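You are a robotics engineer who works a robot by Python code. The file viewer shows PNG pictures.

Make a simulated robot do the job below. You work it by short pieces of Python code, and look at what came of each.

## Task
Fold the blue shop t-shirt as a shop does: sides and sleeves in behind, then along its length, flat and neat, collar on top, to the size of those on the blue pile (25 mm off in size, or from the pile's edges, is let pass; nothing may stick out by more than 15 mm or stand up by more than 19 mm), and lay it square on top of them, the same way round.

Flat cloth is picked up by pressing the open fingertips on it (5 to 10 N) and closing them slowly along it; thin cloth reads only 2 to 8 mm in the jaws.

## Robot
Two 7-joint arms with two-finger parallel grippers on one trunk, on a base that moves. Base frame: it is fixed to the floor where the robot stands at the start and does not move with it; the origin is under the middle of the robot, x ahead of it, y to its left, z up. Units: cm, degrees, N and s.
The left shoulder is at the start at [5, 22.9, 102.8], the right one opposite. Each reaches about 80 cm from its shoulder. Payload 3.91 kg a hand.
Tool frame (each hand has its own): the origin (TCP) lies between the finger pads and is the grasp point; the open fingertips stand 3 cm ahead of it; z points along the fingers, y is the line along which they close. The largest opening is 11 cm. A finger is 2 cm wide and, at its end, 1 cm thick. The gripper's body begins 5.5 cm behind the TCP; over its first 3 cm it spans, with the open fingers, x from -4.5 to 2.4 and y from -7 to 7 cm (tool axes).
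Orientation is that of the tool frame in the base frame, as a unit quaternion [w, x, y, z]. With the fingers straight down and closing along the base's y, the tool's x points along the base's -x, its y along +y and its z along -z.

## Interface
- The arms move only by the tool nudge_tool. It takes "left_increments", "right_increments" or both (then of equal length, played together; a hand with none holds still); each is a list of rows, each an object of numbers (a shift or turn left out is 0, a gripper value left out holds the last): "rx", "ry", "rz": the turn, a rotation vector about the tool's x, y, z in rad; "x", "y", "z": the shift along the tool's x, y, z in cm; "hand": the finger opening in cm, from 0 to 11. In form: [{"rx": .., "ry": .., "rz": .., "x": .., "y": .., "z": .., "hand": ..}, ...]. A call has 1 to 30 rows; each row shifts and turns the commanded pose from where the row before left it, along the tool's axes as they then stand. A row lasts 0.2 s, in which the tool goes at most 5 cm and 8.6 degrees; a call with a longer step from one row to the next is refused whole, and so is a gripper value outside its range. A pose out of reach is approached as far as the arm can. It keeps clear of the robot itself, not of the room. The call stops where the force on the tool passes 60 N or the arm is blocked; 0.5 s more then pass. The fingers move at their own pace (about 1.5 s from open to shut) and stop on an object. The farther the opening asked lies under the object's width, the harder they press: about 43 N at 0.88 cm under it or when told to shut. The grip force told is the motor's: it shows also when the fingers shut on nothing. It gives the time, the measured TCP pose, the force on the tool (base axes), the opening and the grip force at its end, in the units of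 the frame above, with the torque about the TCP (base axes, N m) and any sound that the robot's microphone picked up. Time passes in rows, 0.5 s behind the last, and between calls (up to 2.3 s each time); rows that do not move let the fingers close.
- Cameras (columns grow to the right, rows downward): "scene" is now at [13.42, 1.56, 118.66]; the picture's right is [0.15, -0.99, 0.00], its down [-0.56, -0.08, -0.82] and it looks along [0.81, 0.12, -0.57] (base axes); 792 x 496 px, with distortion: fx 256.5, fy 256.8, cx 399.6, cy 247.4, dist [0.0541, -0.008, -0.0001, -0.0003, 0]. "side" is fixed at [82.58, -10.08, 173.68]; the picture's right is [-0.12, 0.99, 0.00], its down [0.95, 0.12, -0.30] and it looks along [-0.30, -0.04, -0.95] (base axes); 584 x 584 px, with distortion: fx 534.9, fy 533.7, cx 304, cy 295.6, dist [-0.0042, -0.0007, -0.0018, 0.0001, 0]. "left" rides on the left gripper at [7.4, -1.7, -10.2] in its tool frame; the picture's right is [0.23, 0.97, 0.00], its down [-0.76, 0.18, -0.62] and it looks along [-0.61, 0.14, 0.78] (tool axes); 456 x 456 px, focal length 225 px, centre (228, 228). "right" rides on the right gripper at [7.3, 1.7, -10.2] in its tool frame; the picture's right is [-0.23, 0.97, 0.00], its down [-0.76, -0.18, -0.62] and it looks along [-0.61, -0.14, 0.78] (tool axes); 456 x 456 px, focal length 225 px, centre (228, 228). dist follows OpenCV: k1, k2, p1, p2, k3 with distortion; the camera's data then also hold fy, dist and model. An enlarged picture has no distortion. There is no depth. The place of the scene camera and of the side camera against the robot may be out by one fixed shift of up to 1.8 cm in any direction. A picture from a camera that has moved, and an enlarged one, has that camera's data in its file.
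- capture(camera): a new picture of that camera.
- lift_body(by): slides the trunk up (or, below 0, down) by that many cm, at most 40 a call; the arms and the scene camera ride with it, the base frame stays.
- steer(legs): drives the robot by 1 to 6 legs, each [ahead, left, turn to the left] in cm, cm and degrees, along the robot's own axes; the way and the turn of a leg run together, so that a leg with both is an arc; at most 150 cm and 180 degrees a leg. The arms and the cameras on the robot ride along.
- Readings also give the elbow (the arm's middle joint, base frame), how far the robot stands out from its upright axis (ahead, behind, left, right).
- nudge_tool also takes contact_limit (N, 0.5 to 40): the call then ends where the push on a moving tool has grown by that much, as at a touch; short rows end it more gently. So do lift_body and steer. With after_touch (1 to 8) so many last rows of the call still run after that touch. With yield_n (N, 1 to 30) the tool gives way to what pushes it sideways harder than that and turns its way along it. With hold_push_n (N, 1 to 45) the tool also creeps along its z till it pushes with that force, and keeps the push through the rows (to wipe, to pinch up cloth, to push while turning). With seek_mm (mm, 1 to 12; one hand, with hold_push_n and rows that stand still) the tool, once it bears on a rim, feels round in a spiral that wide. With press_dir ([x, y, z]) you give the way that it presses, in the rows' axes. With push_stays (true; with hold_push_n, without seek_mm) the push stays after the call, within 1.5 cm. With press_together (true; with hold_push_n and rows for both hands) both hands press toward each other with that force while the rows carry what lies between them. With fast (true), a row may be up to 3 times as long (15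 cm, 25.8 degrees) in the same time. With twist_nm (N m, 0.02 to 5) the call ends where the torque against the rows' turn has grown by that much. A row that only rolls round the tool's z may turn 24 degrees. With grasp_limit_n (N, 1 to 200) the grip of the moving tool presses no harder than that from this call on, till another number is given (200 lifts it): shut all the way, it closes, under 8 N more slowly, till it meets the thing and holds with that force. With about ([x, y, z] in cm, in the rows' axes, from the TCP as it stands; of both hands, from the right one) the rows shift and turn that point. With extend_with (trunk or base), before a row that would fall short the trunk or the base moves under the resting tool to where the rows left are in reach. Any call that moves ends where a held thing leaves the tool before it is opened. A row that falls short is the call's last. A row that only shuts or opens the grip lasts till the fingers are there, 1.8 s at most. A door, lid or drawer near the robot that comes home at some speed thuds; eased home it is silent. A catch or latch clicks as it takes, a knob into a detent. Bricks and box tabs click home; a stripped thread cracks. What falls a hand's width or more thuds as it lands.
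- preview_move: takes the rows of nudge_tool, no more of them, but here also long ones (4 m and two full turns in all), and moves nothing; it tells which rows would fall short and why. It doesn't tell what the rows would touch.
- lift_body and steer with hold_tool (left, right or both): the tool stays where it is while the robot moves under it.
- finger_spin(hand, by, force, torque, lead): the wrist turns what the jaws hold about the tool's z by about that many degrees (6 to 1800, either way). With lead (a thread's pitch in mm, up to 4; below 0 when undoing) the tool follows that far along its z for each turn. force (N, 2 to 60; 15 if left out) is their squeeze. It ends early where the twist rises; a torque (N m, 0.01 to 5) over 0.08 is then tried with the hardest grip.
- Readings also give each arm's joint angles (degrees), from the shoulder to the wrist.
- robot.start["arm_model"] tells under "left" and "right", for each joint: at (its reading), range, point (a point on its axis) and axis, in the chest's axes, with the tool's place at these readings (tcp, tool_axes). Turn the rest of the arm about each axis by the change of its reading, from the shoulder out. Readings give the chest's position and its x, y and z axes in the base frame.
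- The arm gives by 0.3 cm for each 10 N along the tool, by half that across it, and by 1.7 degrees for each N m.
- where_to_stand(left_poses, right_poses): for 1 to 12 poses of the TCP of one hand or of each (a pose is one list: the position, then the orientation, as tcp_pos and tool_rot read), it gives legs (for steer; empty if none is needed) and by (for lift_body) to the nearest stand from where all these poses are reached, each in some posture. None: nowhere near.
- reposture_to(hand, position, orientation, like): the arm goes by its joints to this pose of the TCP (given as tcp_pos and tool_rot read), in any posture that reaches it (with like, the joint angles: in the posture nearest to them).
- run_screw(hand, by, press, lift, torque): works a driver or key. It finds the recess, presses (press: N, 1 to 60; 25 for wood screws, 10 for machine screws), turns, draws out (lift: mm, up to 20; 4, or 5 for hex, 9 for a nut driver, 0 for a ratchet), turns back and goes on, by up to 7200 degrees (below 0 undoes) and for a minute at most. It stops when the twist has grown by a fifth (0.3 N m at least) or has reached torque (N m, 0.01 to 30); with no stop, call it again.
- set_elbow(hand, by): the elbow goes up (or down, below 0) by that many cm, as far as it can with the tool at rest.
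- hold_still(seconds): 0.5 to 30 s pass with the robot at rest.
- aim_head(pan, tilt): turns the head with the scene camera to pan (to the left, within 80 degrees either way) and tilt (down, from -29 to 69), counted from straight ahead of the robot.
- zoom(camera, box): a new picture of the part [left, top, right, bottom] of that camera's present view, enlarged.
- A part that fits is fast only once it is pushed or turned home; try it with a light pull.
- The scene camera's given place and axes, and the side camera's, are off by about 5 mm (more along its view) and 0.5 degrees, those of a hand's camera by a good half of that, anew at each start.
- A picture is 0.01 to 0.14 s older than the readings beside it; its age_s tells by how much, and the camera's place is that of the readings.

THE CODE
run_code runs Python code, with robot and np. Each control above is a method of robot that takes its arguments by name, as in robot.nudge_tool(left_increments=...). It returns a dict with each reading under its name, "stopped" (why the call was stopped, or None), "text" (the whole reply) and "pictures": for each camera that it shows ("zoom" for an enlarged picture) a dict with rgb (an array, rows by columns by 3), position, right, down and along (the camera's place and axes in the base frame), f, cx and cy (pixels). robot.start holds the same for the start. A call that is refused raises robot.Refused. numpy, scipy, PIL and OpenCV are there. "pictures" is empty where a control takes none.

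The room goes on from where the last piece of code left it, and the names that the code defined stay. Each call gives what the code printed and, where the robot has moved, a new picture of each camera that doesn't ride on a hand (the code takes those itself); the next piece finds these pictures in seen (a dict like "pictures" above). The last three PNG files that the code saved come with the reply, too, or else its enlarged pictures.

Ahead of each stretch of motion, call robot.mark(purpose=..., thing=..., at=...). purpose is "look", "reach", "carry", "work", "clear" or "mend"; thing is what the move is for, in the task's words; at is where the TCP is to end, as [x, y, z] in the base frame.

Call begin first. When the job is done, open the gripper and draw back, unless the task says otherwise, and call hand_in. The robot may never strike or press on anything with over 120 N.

Request:
begin()

```text
The code runs in /workdir/runs/start0.
t: 0.0
left_tcp_pos: [41.92, 13.16, 111.74]
left_tool_rot: [0.003, 0.004, 1.0, 0.001]
left_wrist_force: [0.0, 0.0, 0.0]
left_moment: [0.0, 0.0, 0.0]
left_opening: 11.0
left_gripper_force: 0.0
left_joint angles: [143.7, 27.2, -114.3, 86.4, -44.7, 97.8, -128.5]
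left_elbow: [22.48, 35.51, 125.21]
right_tcp_pos: [31.09, -16.52, 109.2]
right_tool_rot: [0.005, 0.001, 1.0, 0.001]
right_wrist_force: [0.0, 0.0, 0.0]
right_moment: [0.0, 0.0, 0.0]
right_opening: 11.0
right_gripper_force: 0.1
right_joint angles: [148.7, 43.9, -107.1, 113.4, -43.1, 97.5, -113.6]
right_elbow: [17.8, -43.03, 122.71]
trunk travel left (down, up): [-24.8, 25.5]
robot x, y, heading: [-0.07, 0.07, 0.2]
stands out: [47.0, 30.0, 43.0, 50.0]
chest position: [0.0, -0.0, 102.82]
chest axes: [[1.0, 0.0, 0.0], [0.0, 1.0, 0.0], [0.0, 0.0, 1.0]]
head pan, tilt: [8.4, 34.6]
at 0 s; pictures: scene, side
```

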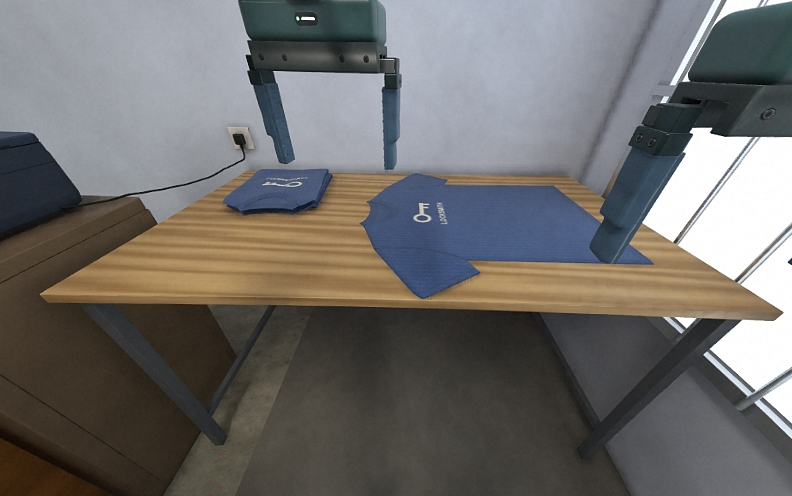

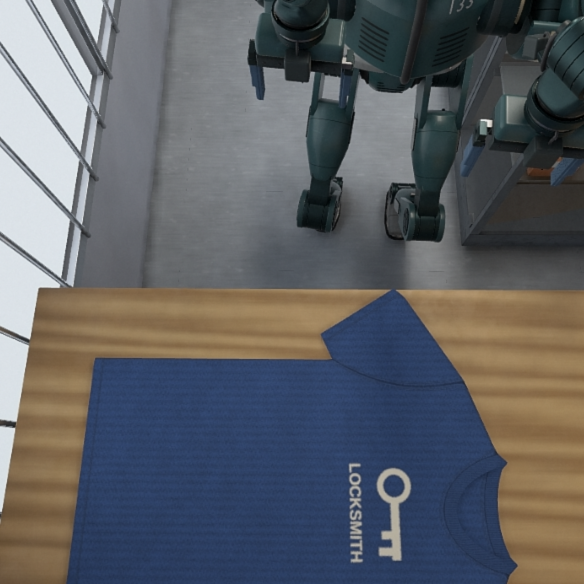

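```python
import json
from PIL import Image
s=robot.start
for k,v in s.items():
    if k not in('pictures',): print(k, v if k!='text' else '')
for k,p in s['pictures'].items():
    print(k,{a:(b if a!='rgb' else b.shape) for a,b in p.items()})
z=robot.zoom(camera='scene',box=[200,140,360,240]); Image.fromarray(z['pictures']['zoom']['rgb']).save('z1.png')
print({a:(b if a!='rgb' else b.shape) for a,b in z['pictures']['zoom'].items()})
z2=robot.zoom(camera='scene',box=[340,140,680,320]); Image.fromarray(z2['pictures']['zoom']['rgb']).save('z2.png')
```

```text
stopped None
text 
t 0.0
left_tcp_pos [41.92, 13.16, 111.74]
left_tool_rot [0.003, 0.004, 1.0, 0.001]
left_wrist_force [0.0, 0.0, 0.0]
left_moment [0.0, 0.0, 0.0]
left_opening 11.0
left_gripper_force 0.0
left_joint angles [143.7, 27.2, -114.3, 86.4, -44.7, 97.8, -128.5]
left_elbow [22.48, 35.51, 125.21]
right_tcp_pos [31.09, -16.52, 109.2]
right_tool_rot [0.005, 0.001, 1.0, 0.001]
right_wrist_force [0.0, 0.0, 0.0]
right_moment [0.0, 0.0, 0.0]
right_opening 11.0
right_gripper_force 0.1
right_joint angles [148.7, 43.9, -107.1, 113.4, -43.1, 97.5, -113.6]
right_elbow [17.8, -43.03, 122.71]
trunk travel left (down, up) [-24.8, 25.5]
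robot x, y, heading [-0.07, 0.07, 0.2]
stands out [47.0, 30.0, 43.0, 50.0]
chest position [0.0, -0.0, 102.82]
chest axes [[1.0, 0.0, 0.0], [0.0, 1.0, 0.0], [0.0, 0.0, 1.0]]
head pan, tilt [8.4, 34.6]
arm_model {'left': {'at': [143.67, 27.23, -114.28, 86.36, -44.69, 97.79, -128.54], 'range': [[-66.0, 170.0], [-23.0, 147.0], [-147.0, 147.0], [2.0, 144.0], [-164.0, 164.0], [-115.0, 115.0], [-172.0, 172.0]], 'point': [[5.0, 16.46, 0.0], [5.0, 22.9, 0.0], [9.9, 27.16, 6.66], [22.49, 35.46, 22.39], [29.33, 29.0, 25.13], [41.79, 13.09, 27.94], [41.82, 13.1, 22.44]], 'axis': [[0.0, -1.0, 0.0], [-0.8056, 0.0, 0.5924], [-0.5267, -0.4576, -0.7163], [0.6229, 0.3656, -0.6916], [-0.6107, 0.7798, -0.1378], [0.7867, 0.6173, 0.0069], [-0.0068, -0.0024, 1.0]], 'slides': [False, False, False, False, False, False, False], 'tcp': [41.91, 13.13, 8.94], 'tool_axes': [[-1.0, 0.0073, -0.0068], [0.0073, 1.0, 0.0025], [0.0068, 0.0024, -1.0]]}, 'right': {'at': [148.66, 43.92, -107.11, 113.41, -43.15, 97.48, -113.63], 'range': [[-66.0, 170.0], [-23.0, 147.0], [-147.0, 147.0], [2.0, 144.0], [-164.0, 164.0], [-115.0, 115.0], [-172.0, 172.0]], 'point': [[5.0, -16.46, 0.0], [5.0, -22.9, 0.0], [8.48, -29.35, 5.72], [17.81, -43.03, 19.9], [22.79, -35.04, 22.65], [30.91, -16.53, 25.4], [30.97, -16.53, 19.9]], 'axis': [[0.0, -1.0, 0.0], [0.8541, 0.0, -0.5202], [0.3747, -0.6937, 0.6152], [-0.7101, 0.2119, 0.6714], [0.3982, 0.9073, 0.1349], [-0.9152, 0.403, -0.0085], [0.0096, 0.0009, -1.0]], 'slides': [False, False, False, False, False, False, False], 'tcp': [31.1, -16.52, 6.4], 'tool_axes': [[-1.0, 0.0024, -0.0096], [0.0024, 1.0, 0.0009], [0.0096, 0.0009, -1.0]]}}
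scene {'position': array([ 13.42,   1.56, 118.66]), 'right': array([ 0.1467, -0.9892,  0.    ]), 'down': array([-0.5624, -0.0834, -0.8227]), 'along': array([ 0.8138,  0.1207, -0.5685]), 'f': 256.5, 'cx': 399.6, 'cy': 247.4, 'fy': 256.8, 'dist': array([ 0.0541, -0.008 , -0.0001, -0.0003,  0.    ]), 'model': 'radial', 'age_s': 0.042, 'rgb': (496, 792, 3)}
right {'position': array([ 23.7 , -14.74, 119.28]), 'right': array([0.23  , 0.9732, 0.0041]), 'down': array([ 0.7551, -0.181 ,  0.6301]), 'along': array([ 0.6139, -0.1418, -0.7765]), 'f': 225.4, 'cx': 228.0, 'cy': 228.0, 'age_s': 0.043, 'rgb': (456, 456, 3)}
left {'position': array([ 34.55,  11.63, 121.94]), 'right': array([-0.2197,  0.9756,  0.002 ]), 'down': array([0.7588, 0.1696, 0.6288]), 'along': array([ 0.6131,  0.1397, -0.7776]), 'f': 225.4, 'cx': 228.0, 'cy': 228.0, 'age_s': 0.041, 'rgb': (456, 456, 3)}
side {'position': array([ 82.58, -10.08, 173.68]), 'right': array([-0.1211,  0.9926,  0.    ]), 'down': array([ 0.9472,  0.1156, -0.299 ]), 'along': array([-0.2968, -0.0362, -0.9542]), 'f': 534.9, 'cx': 304.0, 'cy': 295.6, 'fy': 533.7, 'dist': array([-0.0042, -0.0007, -0.0018,  0.0001,  0.    ]), 'model': 'radial', 'age_s': 0.072, 'rgb': (584, 584, 3)}
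{'position': array([ 13.42,   1.56, 118.66]), 'right': array([ 0.1467, -0.9892,  0.    ]), 'down': array([-0.5624, -0.0834, -0.8227]), 'along': array([ 0.8138,  0.1207, -0.5685]), 'f': 1290.3, 'cx': 982.2, 'cy': 534.0, 'age_s': 0.042, 'rgb': (498, 792, 3)}
at 0 s; pictures: z1.png, z2.png
```

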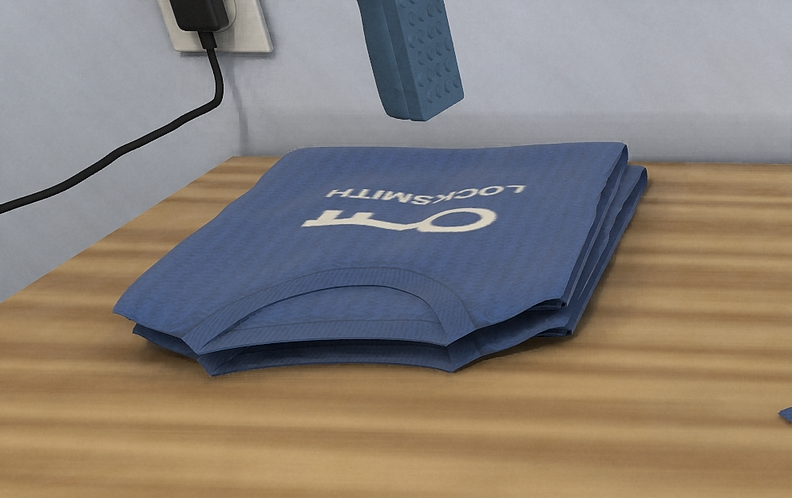

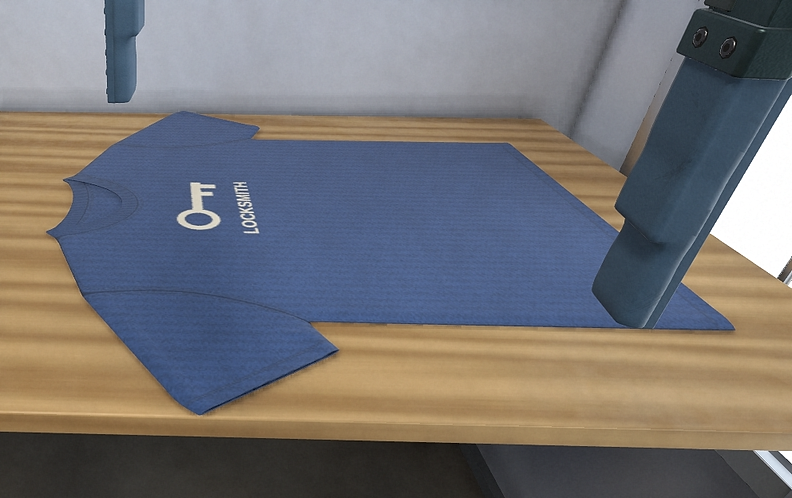

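```python
P0={}
for c in ['left','right','scene','side']:
    r=robot.capture(camera=c); P0[c]=r['pictures'][c]
    Image.fromarray(P0[c]['rgb']).save(f'p0_{c}.png')
im=np.hstack([P0['left']['rgb'],P0['right']['rgb']])
Image.fromarray(im).resize((1824,912),Image.LANCZOS).save('a.png')
Image.fromarray(P0['side']['rgb']).resize((1168,1168),Image.LANCZOS).save('b.png')
Image.fromarray(P0['scene']['rgb']).resize((1584,992),Image.LANCZOS).save('c.png')
```

```text
at 0 s; pictures: a.png, b.png, c.png
```

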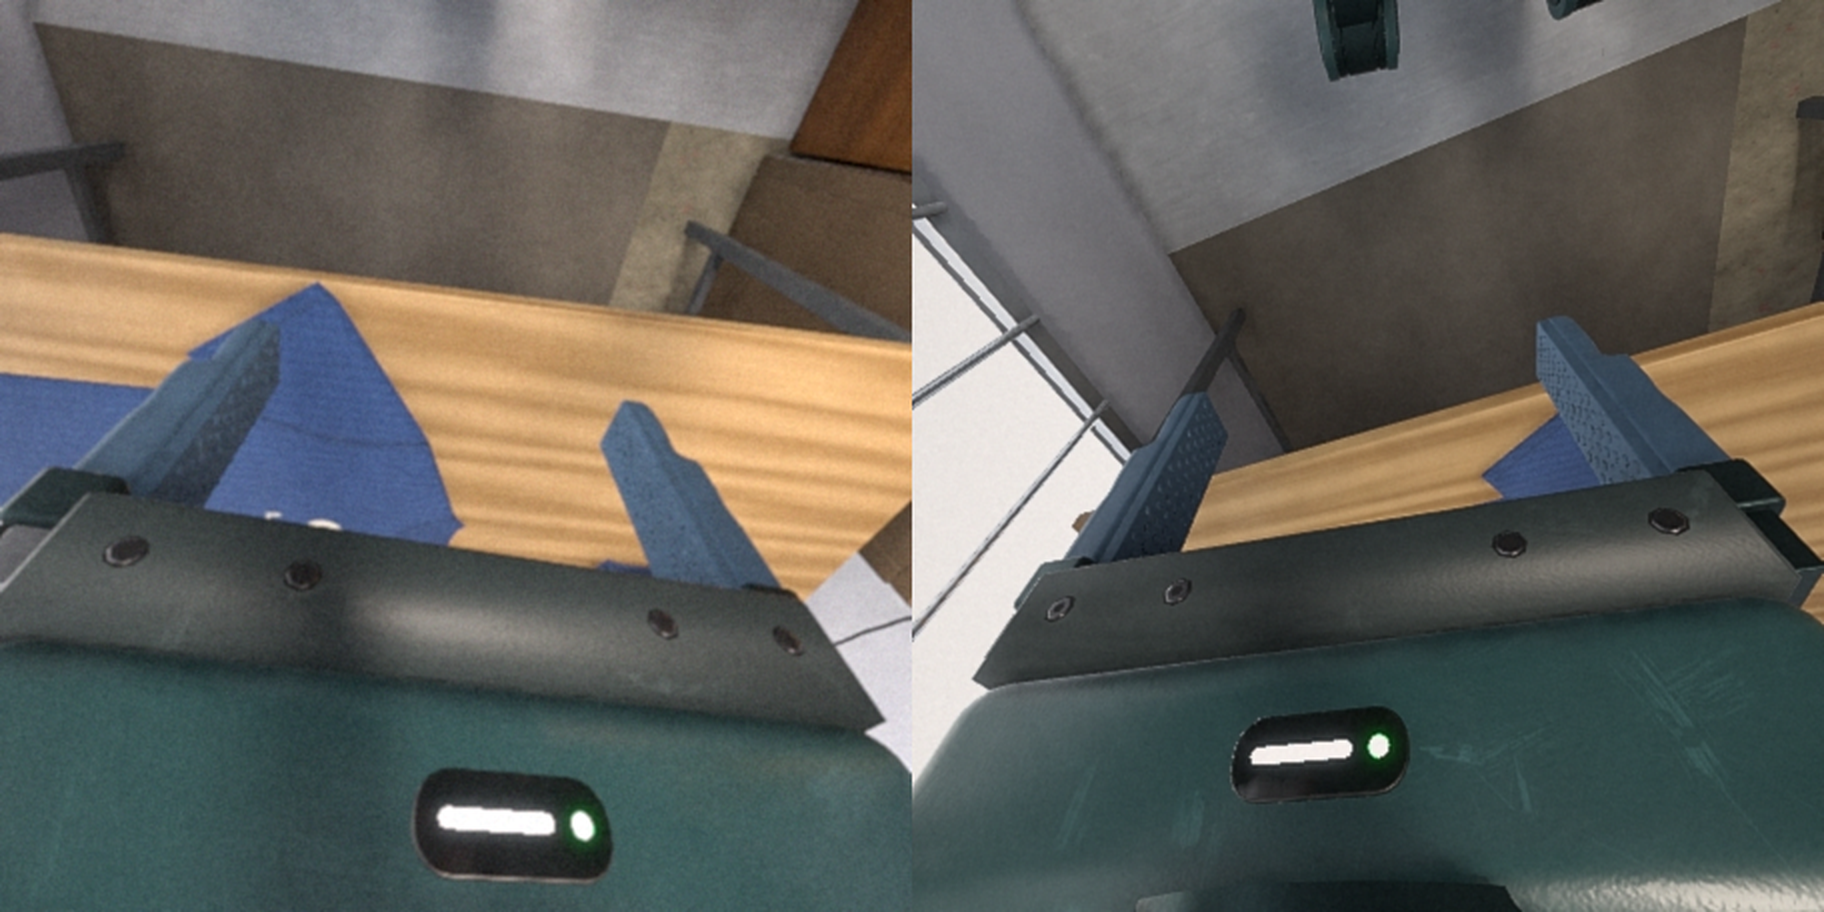

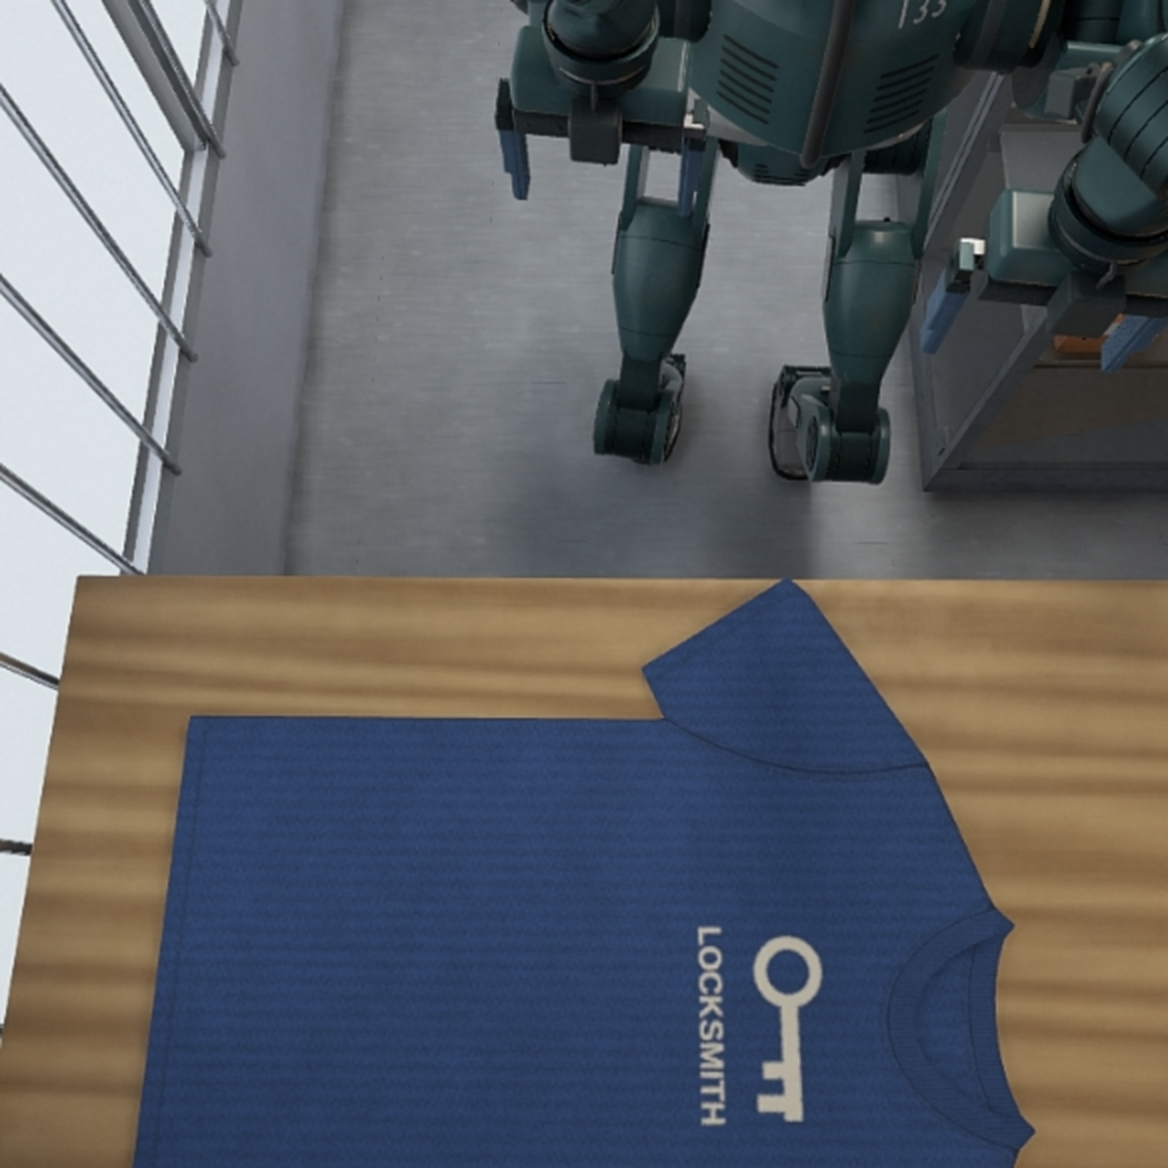

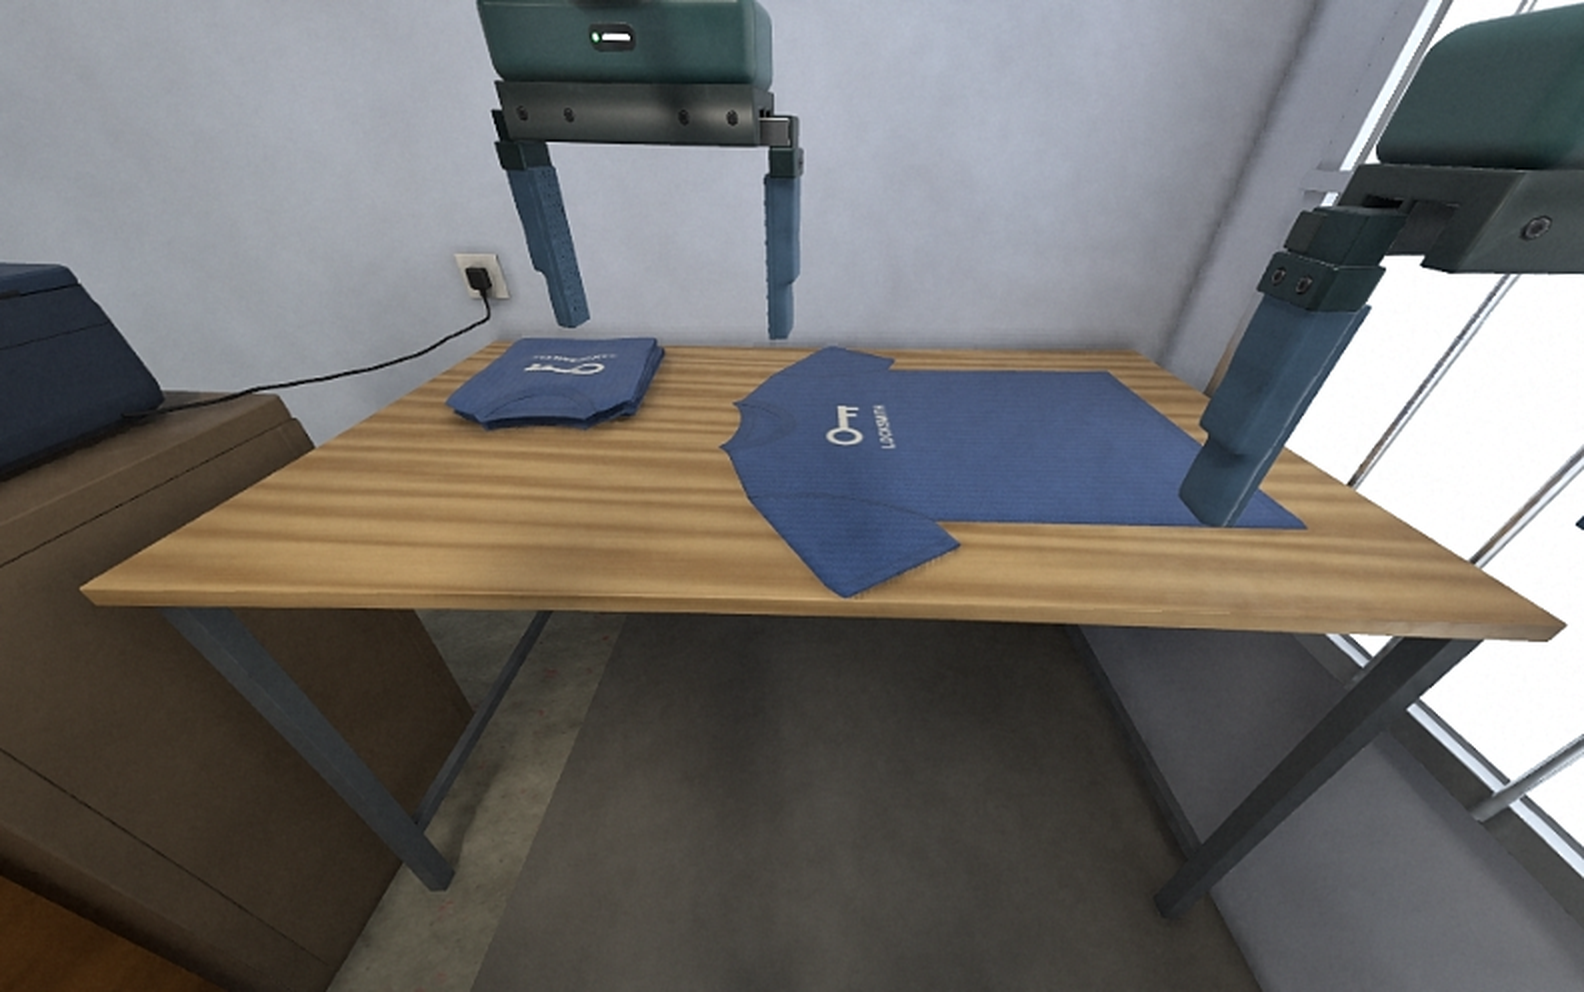

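```python
import cv2
def ray(p,u,v):
    fy=p.get('fy',p['f'])
    if 'dist' in p:
        K=np.array([[p['f'],0,p['cx']],[0,fy,p['cy']],[0,0,1.]])
        x,y=cv2.undistortPointsIter(np.array([[[u,v]]],float),K,np.array(p['dist'],float),None,None,(3,100,1e-9))[0,0]
    else:
        x=(u-p['cx'])/p['f']; y=(v-p['cy'])/fy
    d=x*np.array(p['right'])+y*np.array(p['down'])+np.array(p['along'])
    return np.array(p['position'],float), d/np.linalg.norm(d)
def onz(p,u,v,z):
    o,d=ray(p,u,v); return o+d*(z-o[2])/d[2]
def proj(p,X):
    X=np.atleast_2d(X)-np.array(p['position'])
    x=X@p['right'];y=X@p['down'];z=X@p['along']
    x=x/z;y=y/z
    if 'dist' in p:
        k1,k2,p1,p2,k3=p['dist']; r2=x*x+y*y; k=1+k1*r2+k2*r2**2+k3*r2**3
        x,y=x*k+2*p1*x*y+p2*(r2+2*x*x), y*k+p1*(r2+2*y*y)+2*p2*x*y
    return np.stack([p['f']*x+p['cx'],p.get('fy',p['f'])*y+p['cy']],1)
def tri(*obs):
    A=np.zeros((3,3));b=np.zeros(3);R=[]
    for p,u,v in obs:
        o,d=ray(p,u,v);M=np.eye(3)-np.outer(d,d);A+=M;b+=M@o;R.append((o,M))
    X=np.linalg.solve(A,b)
    return X,[round(float(np.linalg.norm(M@(X-o))),2) for o,M in R]
np.set_printoptions(precision=2,suppress=True)
Z1=z['pictures']['zoom'];Z2=z2['pictures']['zoom']
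S=P0['side'];C=P0['scene']
pairs={'hemN':((734,329),(95,357.8)),'pitN':((311,322),(332,359.3)),'slvLow':((339,350.5),(321,334)),'slvTop':((200,414),(394,289)),'shN':((82,294),(464,382)),'colN':((46,232),(507,462.5)),'colF':((63,180),(517.5,565.5))}
for k,(a,b) in pairs.items():
    print(k,*tri((Z2,*a),(S,*b)))
print(tri((C,783,312.5),(S,39,288)))
def ortho(p,z,x0,x1,y0,y1,s=8):
    # image: up=+x, left=+y
    xs=np.arange(x1,x0,-1/s);ys=np.arange(y1,y0,-1/s)
    X,Y=np.meshgrid(xs,ys,indexing='ij')
    uv=proj(p,np.stack([X.ravel(),Y.ravel(),np.full(X.size,z)],1)).astype(np.float32)
    im=cv2.remap(p['rgb'],uv[:,0].reshape(X.shape),uv[:,1].reshape(X.shape),cv2.INTER_CUBIC)
    return im
def grid(im,x0,x1,y0,y1,s,step=10):
    im=im.copy()
    for x in np.arange(np.ceil(x0/step)*step,x1,step):
        r=int(round((x1-x)*s)); ov=im.copy(); cv2.line(ov,(0,r),(im.shape[1],r),(255,255,0),1); im=cv2.addWeighted(ov,.35,im,.65,0); cv2.putText(im,f'{x:.0f}',(2,r-2),0,.45,(255,0,0),1)
    for y in np.arange(np.ceil(y0/step)*step,y1,step):
        c=int(round((y1-y)*s)); ov=im.copy(); cv2.line(ov,(c,0),(c,im.shape[0]),(255,255,0),1); im=cv2.addWeighted(ov,.35,im,.65,0); cv2.putText(im,f'{y:.0f}',(c+2,12),0,.45,(255,0,0),1)
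    return im
```

```text
hemN [ 69.54 -48.73  80.77] [0.05, 0.05]
pitN [64.7  -7.52 80.72] [0.22, 0.22]
slvLow [60.43 -9.86 80.84] [0.13, 0.13]
slvTop [50.44  2.44 80.79] [0.12, 0.12]
shN [65.96 15.91 80.79] [0.07, 0.07]
colN [78.53 23.45 80.72] [0.04, 0.04]
colF [94.04 25.32 80.57] [0.04, 0.04]
(array([ 57.93, -62.33,  80.3 ]), [0.15, 0.15])
at 0 s; pictures: none, as the robot has not moved
```

```python
ZT=80.6
im=ortho(C,ZT,35,145,-70,100,8); Image.fromarray(grid(im,35,145,-70,100,8)).save('a.png')
for k,(u,v) in {'hemF':(510,143),'pitF':(253,139),'slvLowF':(260,128),'slvTopF':(182,111),'colF':(63,180),'colN':(46,232),'hemN':(734,329)}.items():
    print(k,onz(Z2,u,v,80.7))
for zt in (82,83,84,85,86):
    print(zt,[onz(Z1,u,v,zt)[:2] for u,v in [(112,312),(199,354),(447,346),(563,300),(626,143),(291,149)]])
for zt in (80.7,81.5,82.5,83):
    print(zt,[onz(Z1,u,v,zt)[:2] for u,v in [(132,332),(212,375),(453,372),(573,335),(647,167)]])
im=ortho(Z1,84.5,75,135,25,80,16); Image.fromarray(grid(im,75,135,25,80,16,5)).save('b.png')
for k,(u,v) in {'NL':(40,294),'NR':(783,312.5),'FL':(247,170.5),'FR':(569,176)}.items(): print(k,onz(C,u,v,80.4))
```

```text
hemF [118.43 -43.37  80.7 ]
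pitF [114.06  -1.82  80.7 ]
slvLowF [119.45  -2.99  80.7 ]
slvTopF [126.31  11.18  80.7 ]
colF [93.78 25.28 80.7 ]
colN [78.58 23.51 80.7 ]
hemN [ 69.65 -48.89  80.7 ]
82 [array([83.11, 70.44]), array([78.32, 60.77]), array([81.64, 45.94]), array([89.32, 41.53]), array([121.81,  49.69]), array([115.9 ,  78.22])]
83 [array([81.21, 68.56]), array([76.55, 59.15]), array([79.78, 44.73]), array([87.25, 40.44]), array([118.85,  48.38]), array([113.11,  76.13])]
84 [array([79.31, 66.68]), array([74.78, 57.54]), array([77.92, 43.52]), array([85.18, 39.35]), array([115.89,  47.06]), array([110.31,  74.04])]
85 [array([77.41, 64.8 ]), array([73.01, 55.92]), array([76.06, 42.31]), array([83.11, 38.26]), array([112.94,  45.75]), array([107.52,  71.95])]
86 [array([75.51, 62.92]), array([71.24, 54.31]), array([74.2, 41.1]), array([81.04, 37.17]), array([109.98,  44.44]), array([104.72,  69.86])]
80.7 [array([82.93, 69.38]), array([78.07, 60.19]), array([80.68, 45.37]), array([86.83, 40.01]), array([119.6 ,  47.11])]
81.5 [array([81.47, 67.95]), array([76.71, 58.95]), array([79.26, 44.44]), array([85.28, 39.2 ]), array([117.36,  46.15])]
82.5 [array([79.64, 66.16]), array([75.  , 57.41]), array([77.49, 43.29]), array([83.35, 38.18]), array([114.57,  44.95])]
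83 [array([78.72, 65.27]), array([74.15, 56.64]), array([76.6 , 42.71]), array([82.38, 37.68]), array([113.17,  44.35])]
NL [41.86 77.28 80.4 ]
NR [ 57.82 -62.4   80.4 ]
FL [117.78  85.79  80.4 ]
FR [131.02 -53.26  80.4 ]
at 0 s; pictures: a.png, b.png
```

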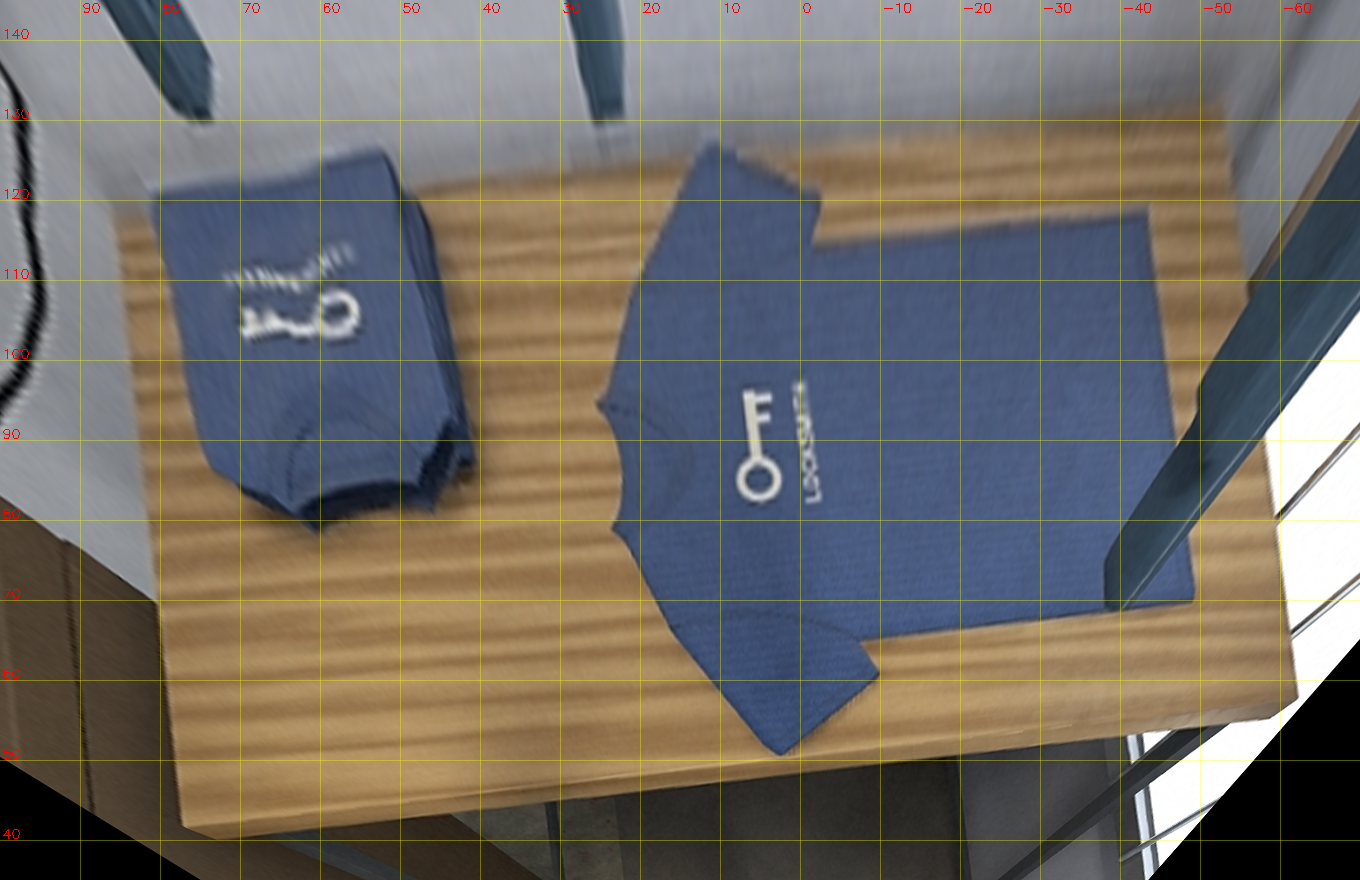

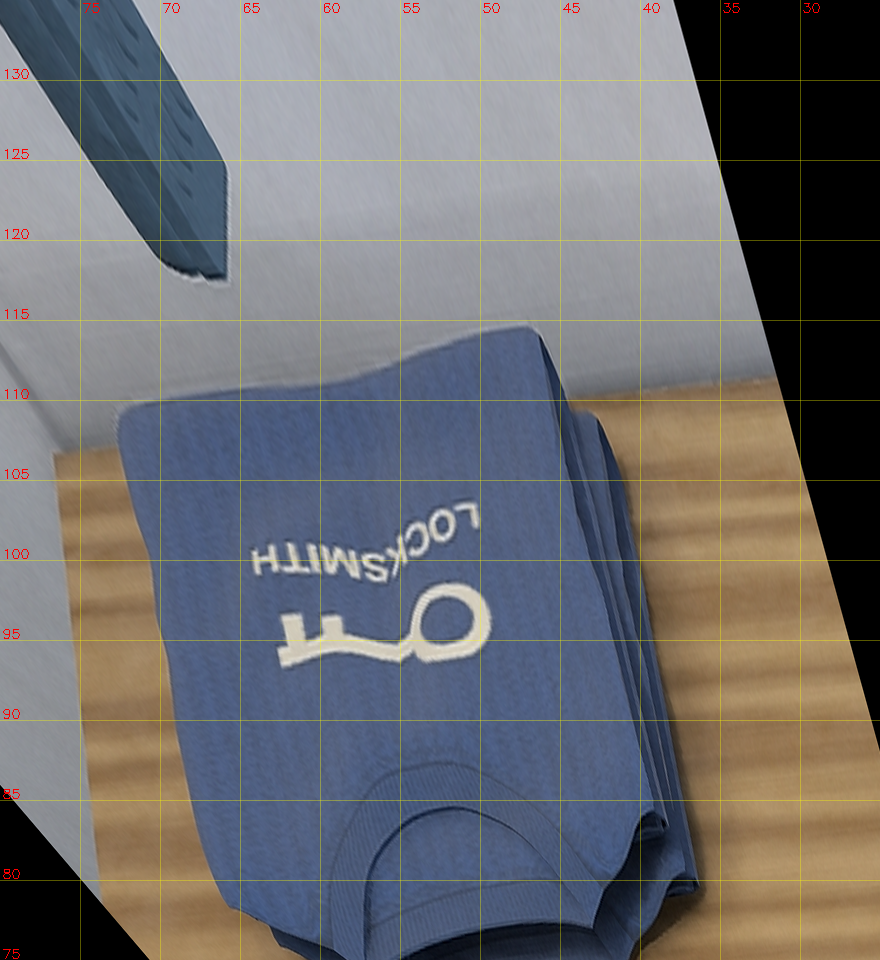

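```python
def zm(cam,box,name):
    p=robot.zoom(camera=cam,box=box)['pictures']['zoom']; Image.fromarray(p['rgb']).save(name); return p
Za=zm('scene',[270,160,345,225],'a.png')
Zb=zm('scene',[400,245,500,310],'b.png')
Zc=zm('side',[420,430,560,584],'c.png')
```

```text
at 0 s; pictures: a.png, b.png, c.png
```

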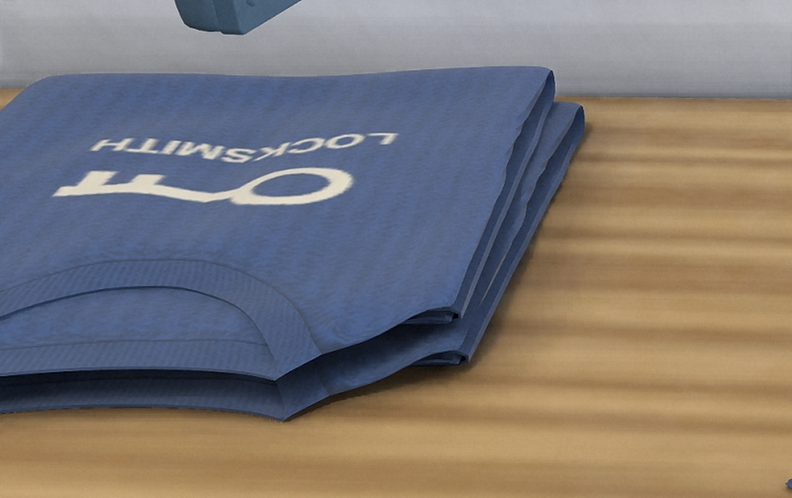

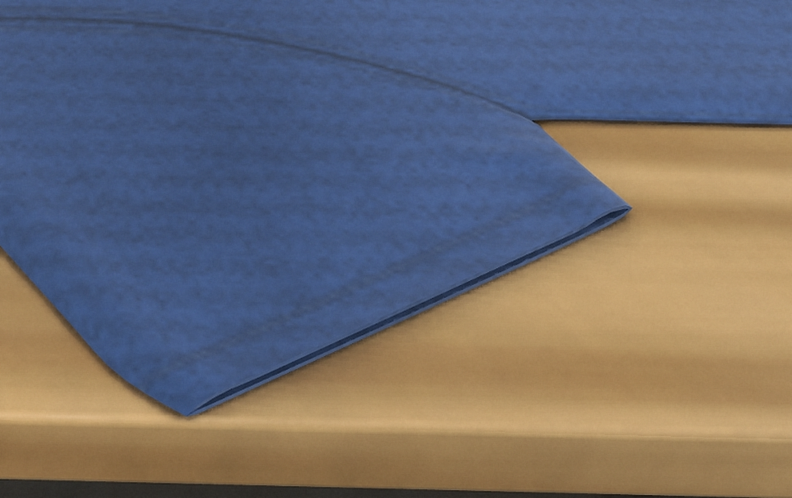

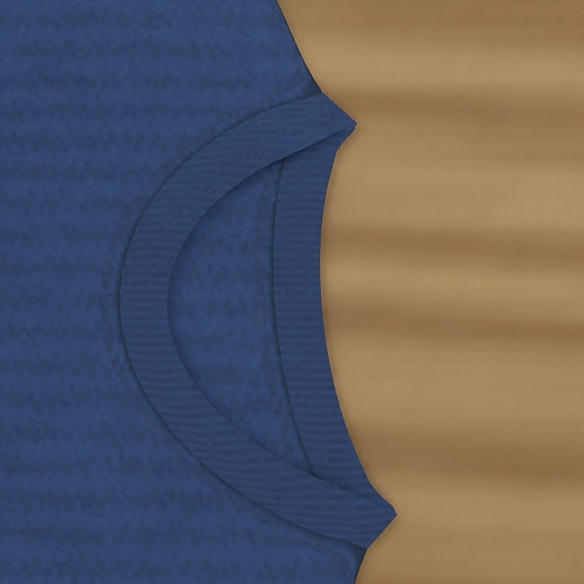

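```python
Zr=zm('side',[260,0,520,260],'a.png')
Zs=zm('side',[330,0,470,140],'b.png')
for nm,(u,v) in {'chest':(405,83),'pelvis':(390,92),'footR':(315,231),'footL':(425,241),'kneeR':(328,120),'kneeL':(436,130)}.items():
    print(nm,[onz(S,u,v,zz) for zz in (0,10,30,45,60,70,80,90,100)])
def quat_from(R):
    from scipy.spatial.transform import Rotation as Rt
    q=Rt.from_matrix(R).as_quat(); return [q[3],q[0],q[1],q[2]]
```

```text
chest [array([-62.22,  11.77,   0.  ]), array([-53.89,  10.52,  10.  ]), array([-37.21,   8.  ,  30.  ]), array([-24.71,   6.11,  45.  ]), array([-12.2 ,   4.22,  60.  ]), array([-3.86,  2.97, 70.  ]), array([ 4.48,  1.71, 80.  ]), array([12.81,  0.45, 90.  ]), array([ 21.15,  -0.81, 100.  ])]
pelvis [array([-57.36,   6.3 ,   0.  ]), array([-49.3 ,   5.35,  10.  ]), array([-33.19,   3.47,  30.  ]), array([-21.1 ,   2.05,  45.  ]), array([-9.02,  0.64, 60.  ]), array([-0.96, -0.3 , 70.  ]), array([ 7.1 , -1.25, 80.  ]), array([15.16, -2.19, 90.  ]), array([ 23.21,  -3.13, 100.  ])]
footR [array([  4.28, -15.71,   0.  ]), array([  8.79, -15.39,  10.  ]), array([ 17.81, -14.74,  30.  ]), array([ 24.57, -14.25,  45.  ]), array([ 31.33, -13.77,  60.  ]), array([ 35.84, -13.44,  70.  ]), array([ 40.35, -13.12,  80.  ]), array([ 44.85, -12.79,  90.  ]), array([ 49.36, -12.47, 100.  ])]
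footL [array([ 3.42, 23.11, -0.  ]), array([ 7.98, 21.19, 10.  ]), array([17.09, 17.37, 30.  ]), array([23.93, 14.51, 45.  ]), array([30.77, 11.64, 60.  ]), array([35.33,  9.73, 70.  ]), array([39.88,  7.82, 80.  ]), array([44.44,  5.91, 90.  ]), array([ 49.,   4., 100.])]
kneeR [array([-41.9, -16.1,   0. ]), array([-34.73, -15.76,  10.  ]), array([-20.4 , -15.06,  30.  ]), array([ -9.65, -14.54,  45.  ]), array([  1.1 , -14.02,  60.  ]), array([  8.27, -13.68,  70.  ]), array([ 15.44, -13.33,  80.  ]), array([ 22.61, -12.98,  90.  ]), array([ 29.77, -12.64, 100.  ])]
kneeL [array([-42.44,  24.75,   0.  ]), array([-35.24,  22.75,  10.  ]), array([-20.84,  18.74,  30.  ]), array([-10.05,  15.73,  45.  ]), array([ 0.75, 12.72, 60.  ]), array([ 7.95, 10.71, 70.  ]), array([15.15,  8.71, 80.  ]), array([22.35,  6.7 , 90.  ]), array([ 29.54,   4.7 , 100.  ])]
at 0 s; pictures: a.png, b.png
```

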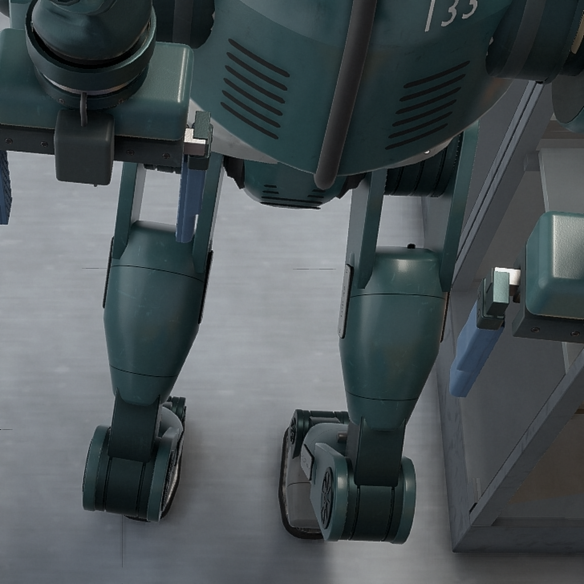

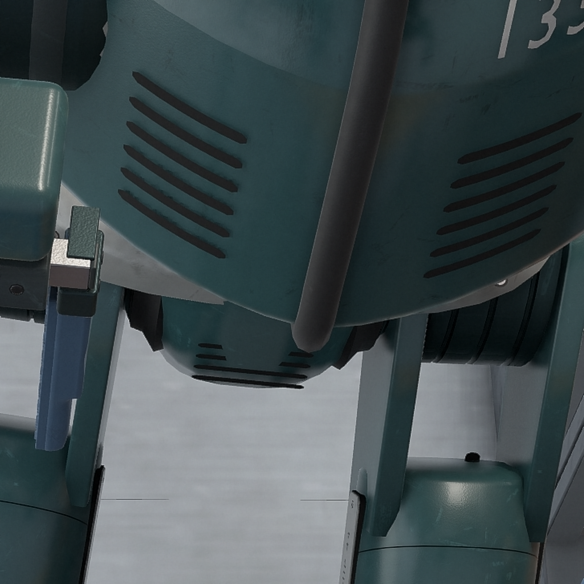

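```python
TH=np.radians(6.6); EU=np.array([np.cos(TH),np.sin(TH),0]); EV=np.array([-np.sin(TH),np.cos(TH),0]); EZ=np.array([0,0,1.])
RT=np.stack([EU,EV,EZ],1)
def T(X): return np.asarray(X,float)@RT      # base -> table
def B(U): return np.asarray(U,float)@RT.T    # table -> base
for nm,(u,v) in {'wallbase1':(144,285),'wallbase2':(166,5),'shelf corner':(462,245),'shelf r':(583,247),'shelf back':(450,110)}.items():
    print(nm,T(onz(S,u,v,0)))
for nm,(u,v) in {'sill1':(77,286),'sill2':(120,2)}.items():
    print(nm,[T(onz(S,u,v,zz)) for zz in (20,30,40,50,60)])
for nm,(u,v) in {'legR':(583,458),'legL':(220,444),'wallbase':(628,495),'wallb2':(535,315),'cab':(165,495),'cab2':(236,356)}.items():
    print(nm,T(onz(C,u,v,0)))
Zr=zm('side',[430,0,584,260],'a.png')
Zs=zm('side',[0,0,200,400],'b.png')
```

```text
wallbase1 [ 23.01 -74.67   0.  ]
wallbase2 [-98.19 -77.21   0.  ]
shelf corner [ 7.51 35.45  0.  ]
shelf r [ 8.05 77.83  0.  ]
shelf back [-48.21  35.41   0.  ]
sill1 [array([ 30.15, -88.6 ,  20.  ]), array([ 33.45, -84.11,  30.  ]), array([ 36.75, -79.61,  40.  ]), array([ 40.05, -75.12,  50.  ]), array([ 43.35, -70.62,  60.  ])]
sill2 [array([-78.86, -87.43,  20.  ]), array([-68.46, -83.01,  30.  ]), array([-58.07, -78.59,  40.  ]), array([-47.68, -74.17,  50.  ]), array([-37.28, -69.75,  60.  ])]
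legR [ 52.63 -65.57   0.  ]
legL [52.5  69.12 -0.  ]
wallbase [ 43.63 -74.7    0.  ]
wallb2 [118.55 -75.5   -0.  ]
cab [38.84 78.4   0.  ]
cab2 [87.89 83.6   0.  ]
at 0 s; pictures: a.png, b.png
```

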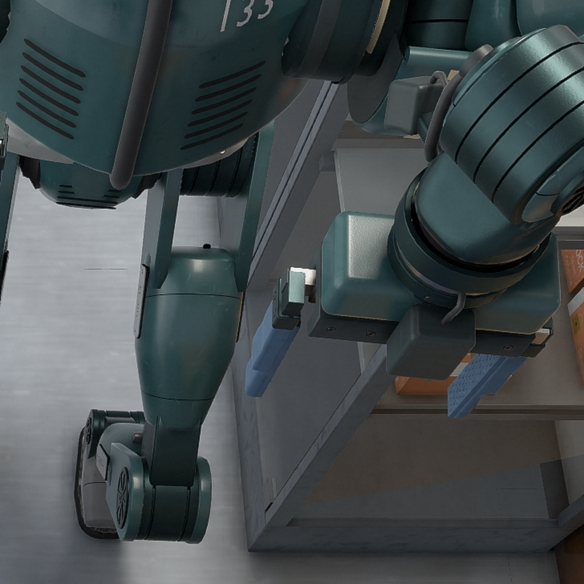

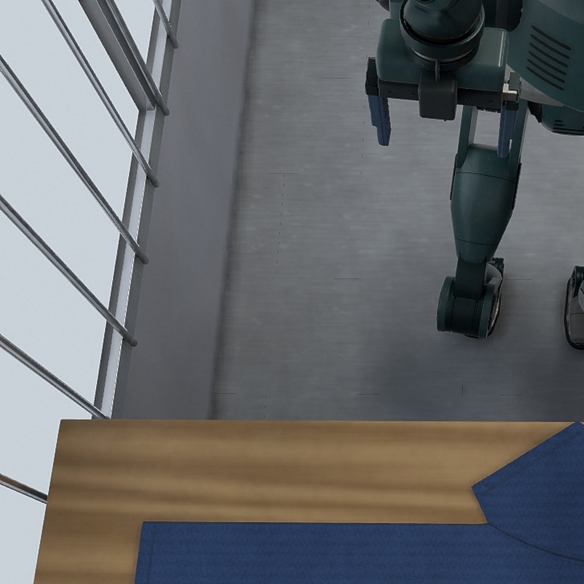

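```python
from scipy.spatial.transform import Rotation as Rt
from scipy.optimize import least_squares
AM=robot.start['arm_model']
def fk(h,q):
    m=AM[h]; R=np.eye(3); t=np.zeros(3); pts=[]
    for i in range(7):
        a=np.array(m['axis'][i]);a=a/np.linalg.norm(a);p=np.array(m['point'][i])
        pts.append(R@p+t)
        Ri=Rt.from_rotvec(a*np.radians(q[i]-m['at'][i])).as_matrix()
        t=t+R@(p-Ri@p); R=R@Ri
    return R@np.array(m['tcp'])+t, R@np.array(m['tool_axes']).T, np.array(pts)
def Rz(d): return Rt.from_euler('z',d,degrees=True).as_matrix()
def Ry(d): return Rt.from_euler('y',d,degrees=True).as_matrix()
def Rx(d): return Rt.from_euler('x',d,degrees=True).as_matrix()
R0=np.diag([-1.,1,-1])
def ik(h,p,R,q0,w=0.002,qref=None):
    m=AM[h]; lo,hi=np.array(m['range']).T
    qref=np.array(q0 if qref is None else qref,float)
    def f(q):
        P,Q,_=fk(h,q)
        return np.r_[P-p,30*Rt.from_matrix(Q@R.T).as_rotvec(),w*(q-qref)]
    r=least_squares(f,np.clip(q0,lo+1.1,hi-1.1),bounds=(lo+1,hi-1),max_nfev=200)
    return r.x,np.linalg.norm(r.fun[:6])
def scan(h,p,R,n=25,seed=0):
    rng=np.random.default_rng(seed); lo,hi=np.array(AM[h]['range']).T; out=[]
    for i in range(n):
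        q,e=ik(h,p,R,rng.uniform(lo,hi),w=0.0003)
        if e<0.2: out.append((q,fk(h,q)[2][3]))
    return out
np.set_printoptions(precision=1,suppress=True,linewidth=170)
for h,sg in (('left',1),('right',-1)):
    for yaw in (90,-90):
        for p in ([60,32*sg,-19],[45,32*sg,5]):
            q,e=ik(h,np.array(p),Rz(yaw)@R0,AM[h]['at']); print(h,yaw,p,q,round(e,2),fk(h,q)[2][3])
def rows_to(R,p,R1,p1,n=1):
    rv=Rt.from_matrix(R.T@R1).as_rotvec(); d=R.T@(np.array(p1)-p)
    return dict(rx=rv[0],ry=rv[1],rz=rv[2],x=d[0],y=d[1],z=d[2])
def Rq(q): return Rt.from_quat([q[1],q[2],q[3],q[0]]).as_matrix()
for yl,yr in ((90,-90),(-90,90)):
    r=robot.where_to_stand(left_poses=[list(B([102.6,9,83.5]))+quat_from(RT@Rz(yl)@R0)],right_poses=[list(B([102.6,-55,83.5]))+quat_from(RT@Rz(yr)@R0)]); print(r['text'])
```

```text
left 90 [60, 32, -19] [ 110.5   29.1 -138.4   56.   -52.1   71.6  -77.3] 0.0 [31.5 36.8  8.3]
left 90 [45, 32, 5] [ 153.6   41.7 -142.4   85.5  -48.2   93.7  -66.3] 0.0 [17.1 42.6 20.7]
left -90 [60, 32, -19] [ 118.9   34.9 -146.   106.9 -114.1   44.6 -171. ] 21.25 [28.6 39.7 11.1]
left -90 [45, 32, 5] [ 105.7   50.7  -65.2  118.7  -66.8  114.  -171. ] 20.88 [25.  45.7  6.5]
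right 90 [60, -32, -19] [ 118.9   34.9 -146.   106.9 -114.1   44.6 -171. ] 21.25 [ 28.6 -39.7  11.1]
right 90 [45, -32, 5] [ 105.7   50.7  -65.2  118.7  -66.8  114.  -171. ] 20.87 [ 25.  -45.7   6.5]
right -90 [60, -32, -19] [ 108.2   31.1 -131.8   56.   -58.1   74.   -75.5] 0.0 [ 31.4 -37.6   7.3]
right -90 [45, -32, 5] [ 147.7   46.3 -131.3   85.5  -54.5   98.7  -62.3] 0.0 [ 18.2 -44.3  18.3]
legs: None
by: None
legs: None
by: None
at 0 s; pictures: scene, side
```

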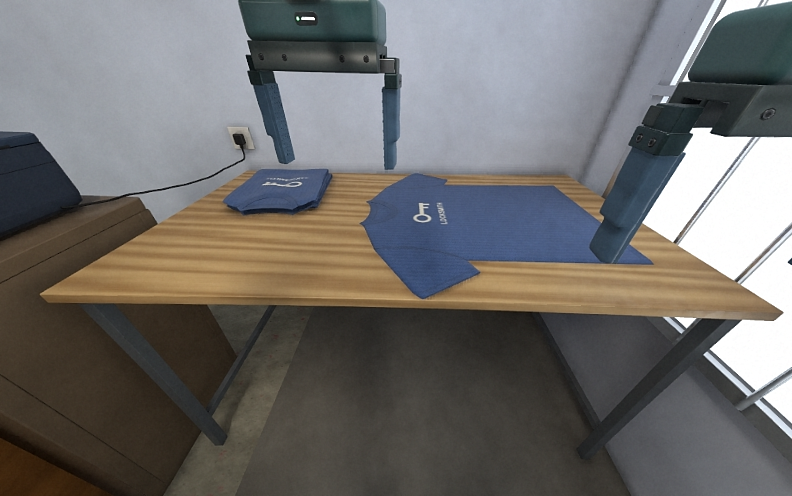

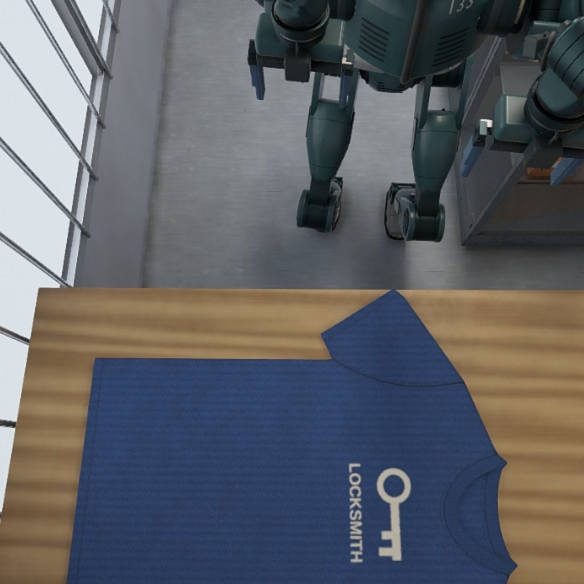

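```python
def pose(U,R): return [float(a) for a in B(U)]+[float(a) for a in quat_from(RT@R)]
for u in (70,75,80,85,90,95,100):
    r=robot.where_to_stand(left_poses=[pose([u,9,83.5],Rz(90)@R0)],right_poses=[pose([u,-55,83.5],Rz(-90)@R0)]); print(u,r['legs'],r['by'])
for u in (95,100,105,110,115):
    r=robot.where_to_stand(left_poses=[pose([u,54,122],Ry(-80)@Rz(90)@R0)],right_poses=[pose([u,32,122],Ry(-80)@Rz(-90)@R0)]); print(u,r['legs'],r['by'])
for u in (95,100,105,110,115,125):
    r=robot.where_to_stand(left_poses=[pose([u,0,83.5],R0)]); print(u,r['legs'],r['by'])
```

```text
70 [[22.5, -15.0, 0.0]] 0.0
75 [[30.0, -7.5, 0.0]] 0.0
80 [[37.5, -15.0, 0.0]] 0.0
85 [[37.5, -15.0, 0.0]] 0.0
90 [[37.5, -15.0, 0.0]] 0.0
95 [[37.5, -15.0, 0.0], [0.0, 0.0, 15.0]] 0.0
100 None None
95 [[30.0, 15.0, 0.0], [0.0, 0.0, 30.0]] 10.0
100 None None
105 None None
110 None None
115 None None
95 [[30.0, -7.5, 0.0], [0.0, 0.0, -30.0]] 0.0
100 [[30.0, -7.5, 0.0], [0.0, 0.0, -60.0]] 0.0
105 [[30.0, 7.5, 0.0], [0.0, 0.0, -60.0]] -10.0
110 [[30.0, 7.5, 0.0], [0.0, 0.0, -60.0]] -10.0
115 None None
125 None None
at 0 s; pictures: scene, side
```

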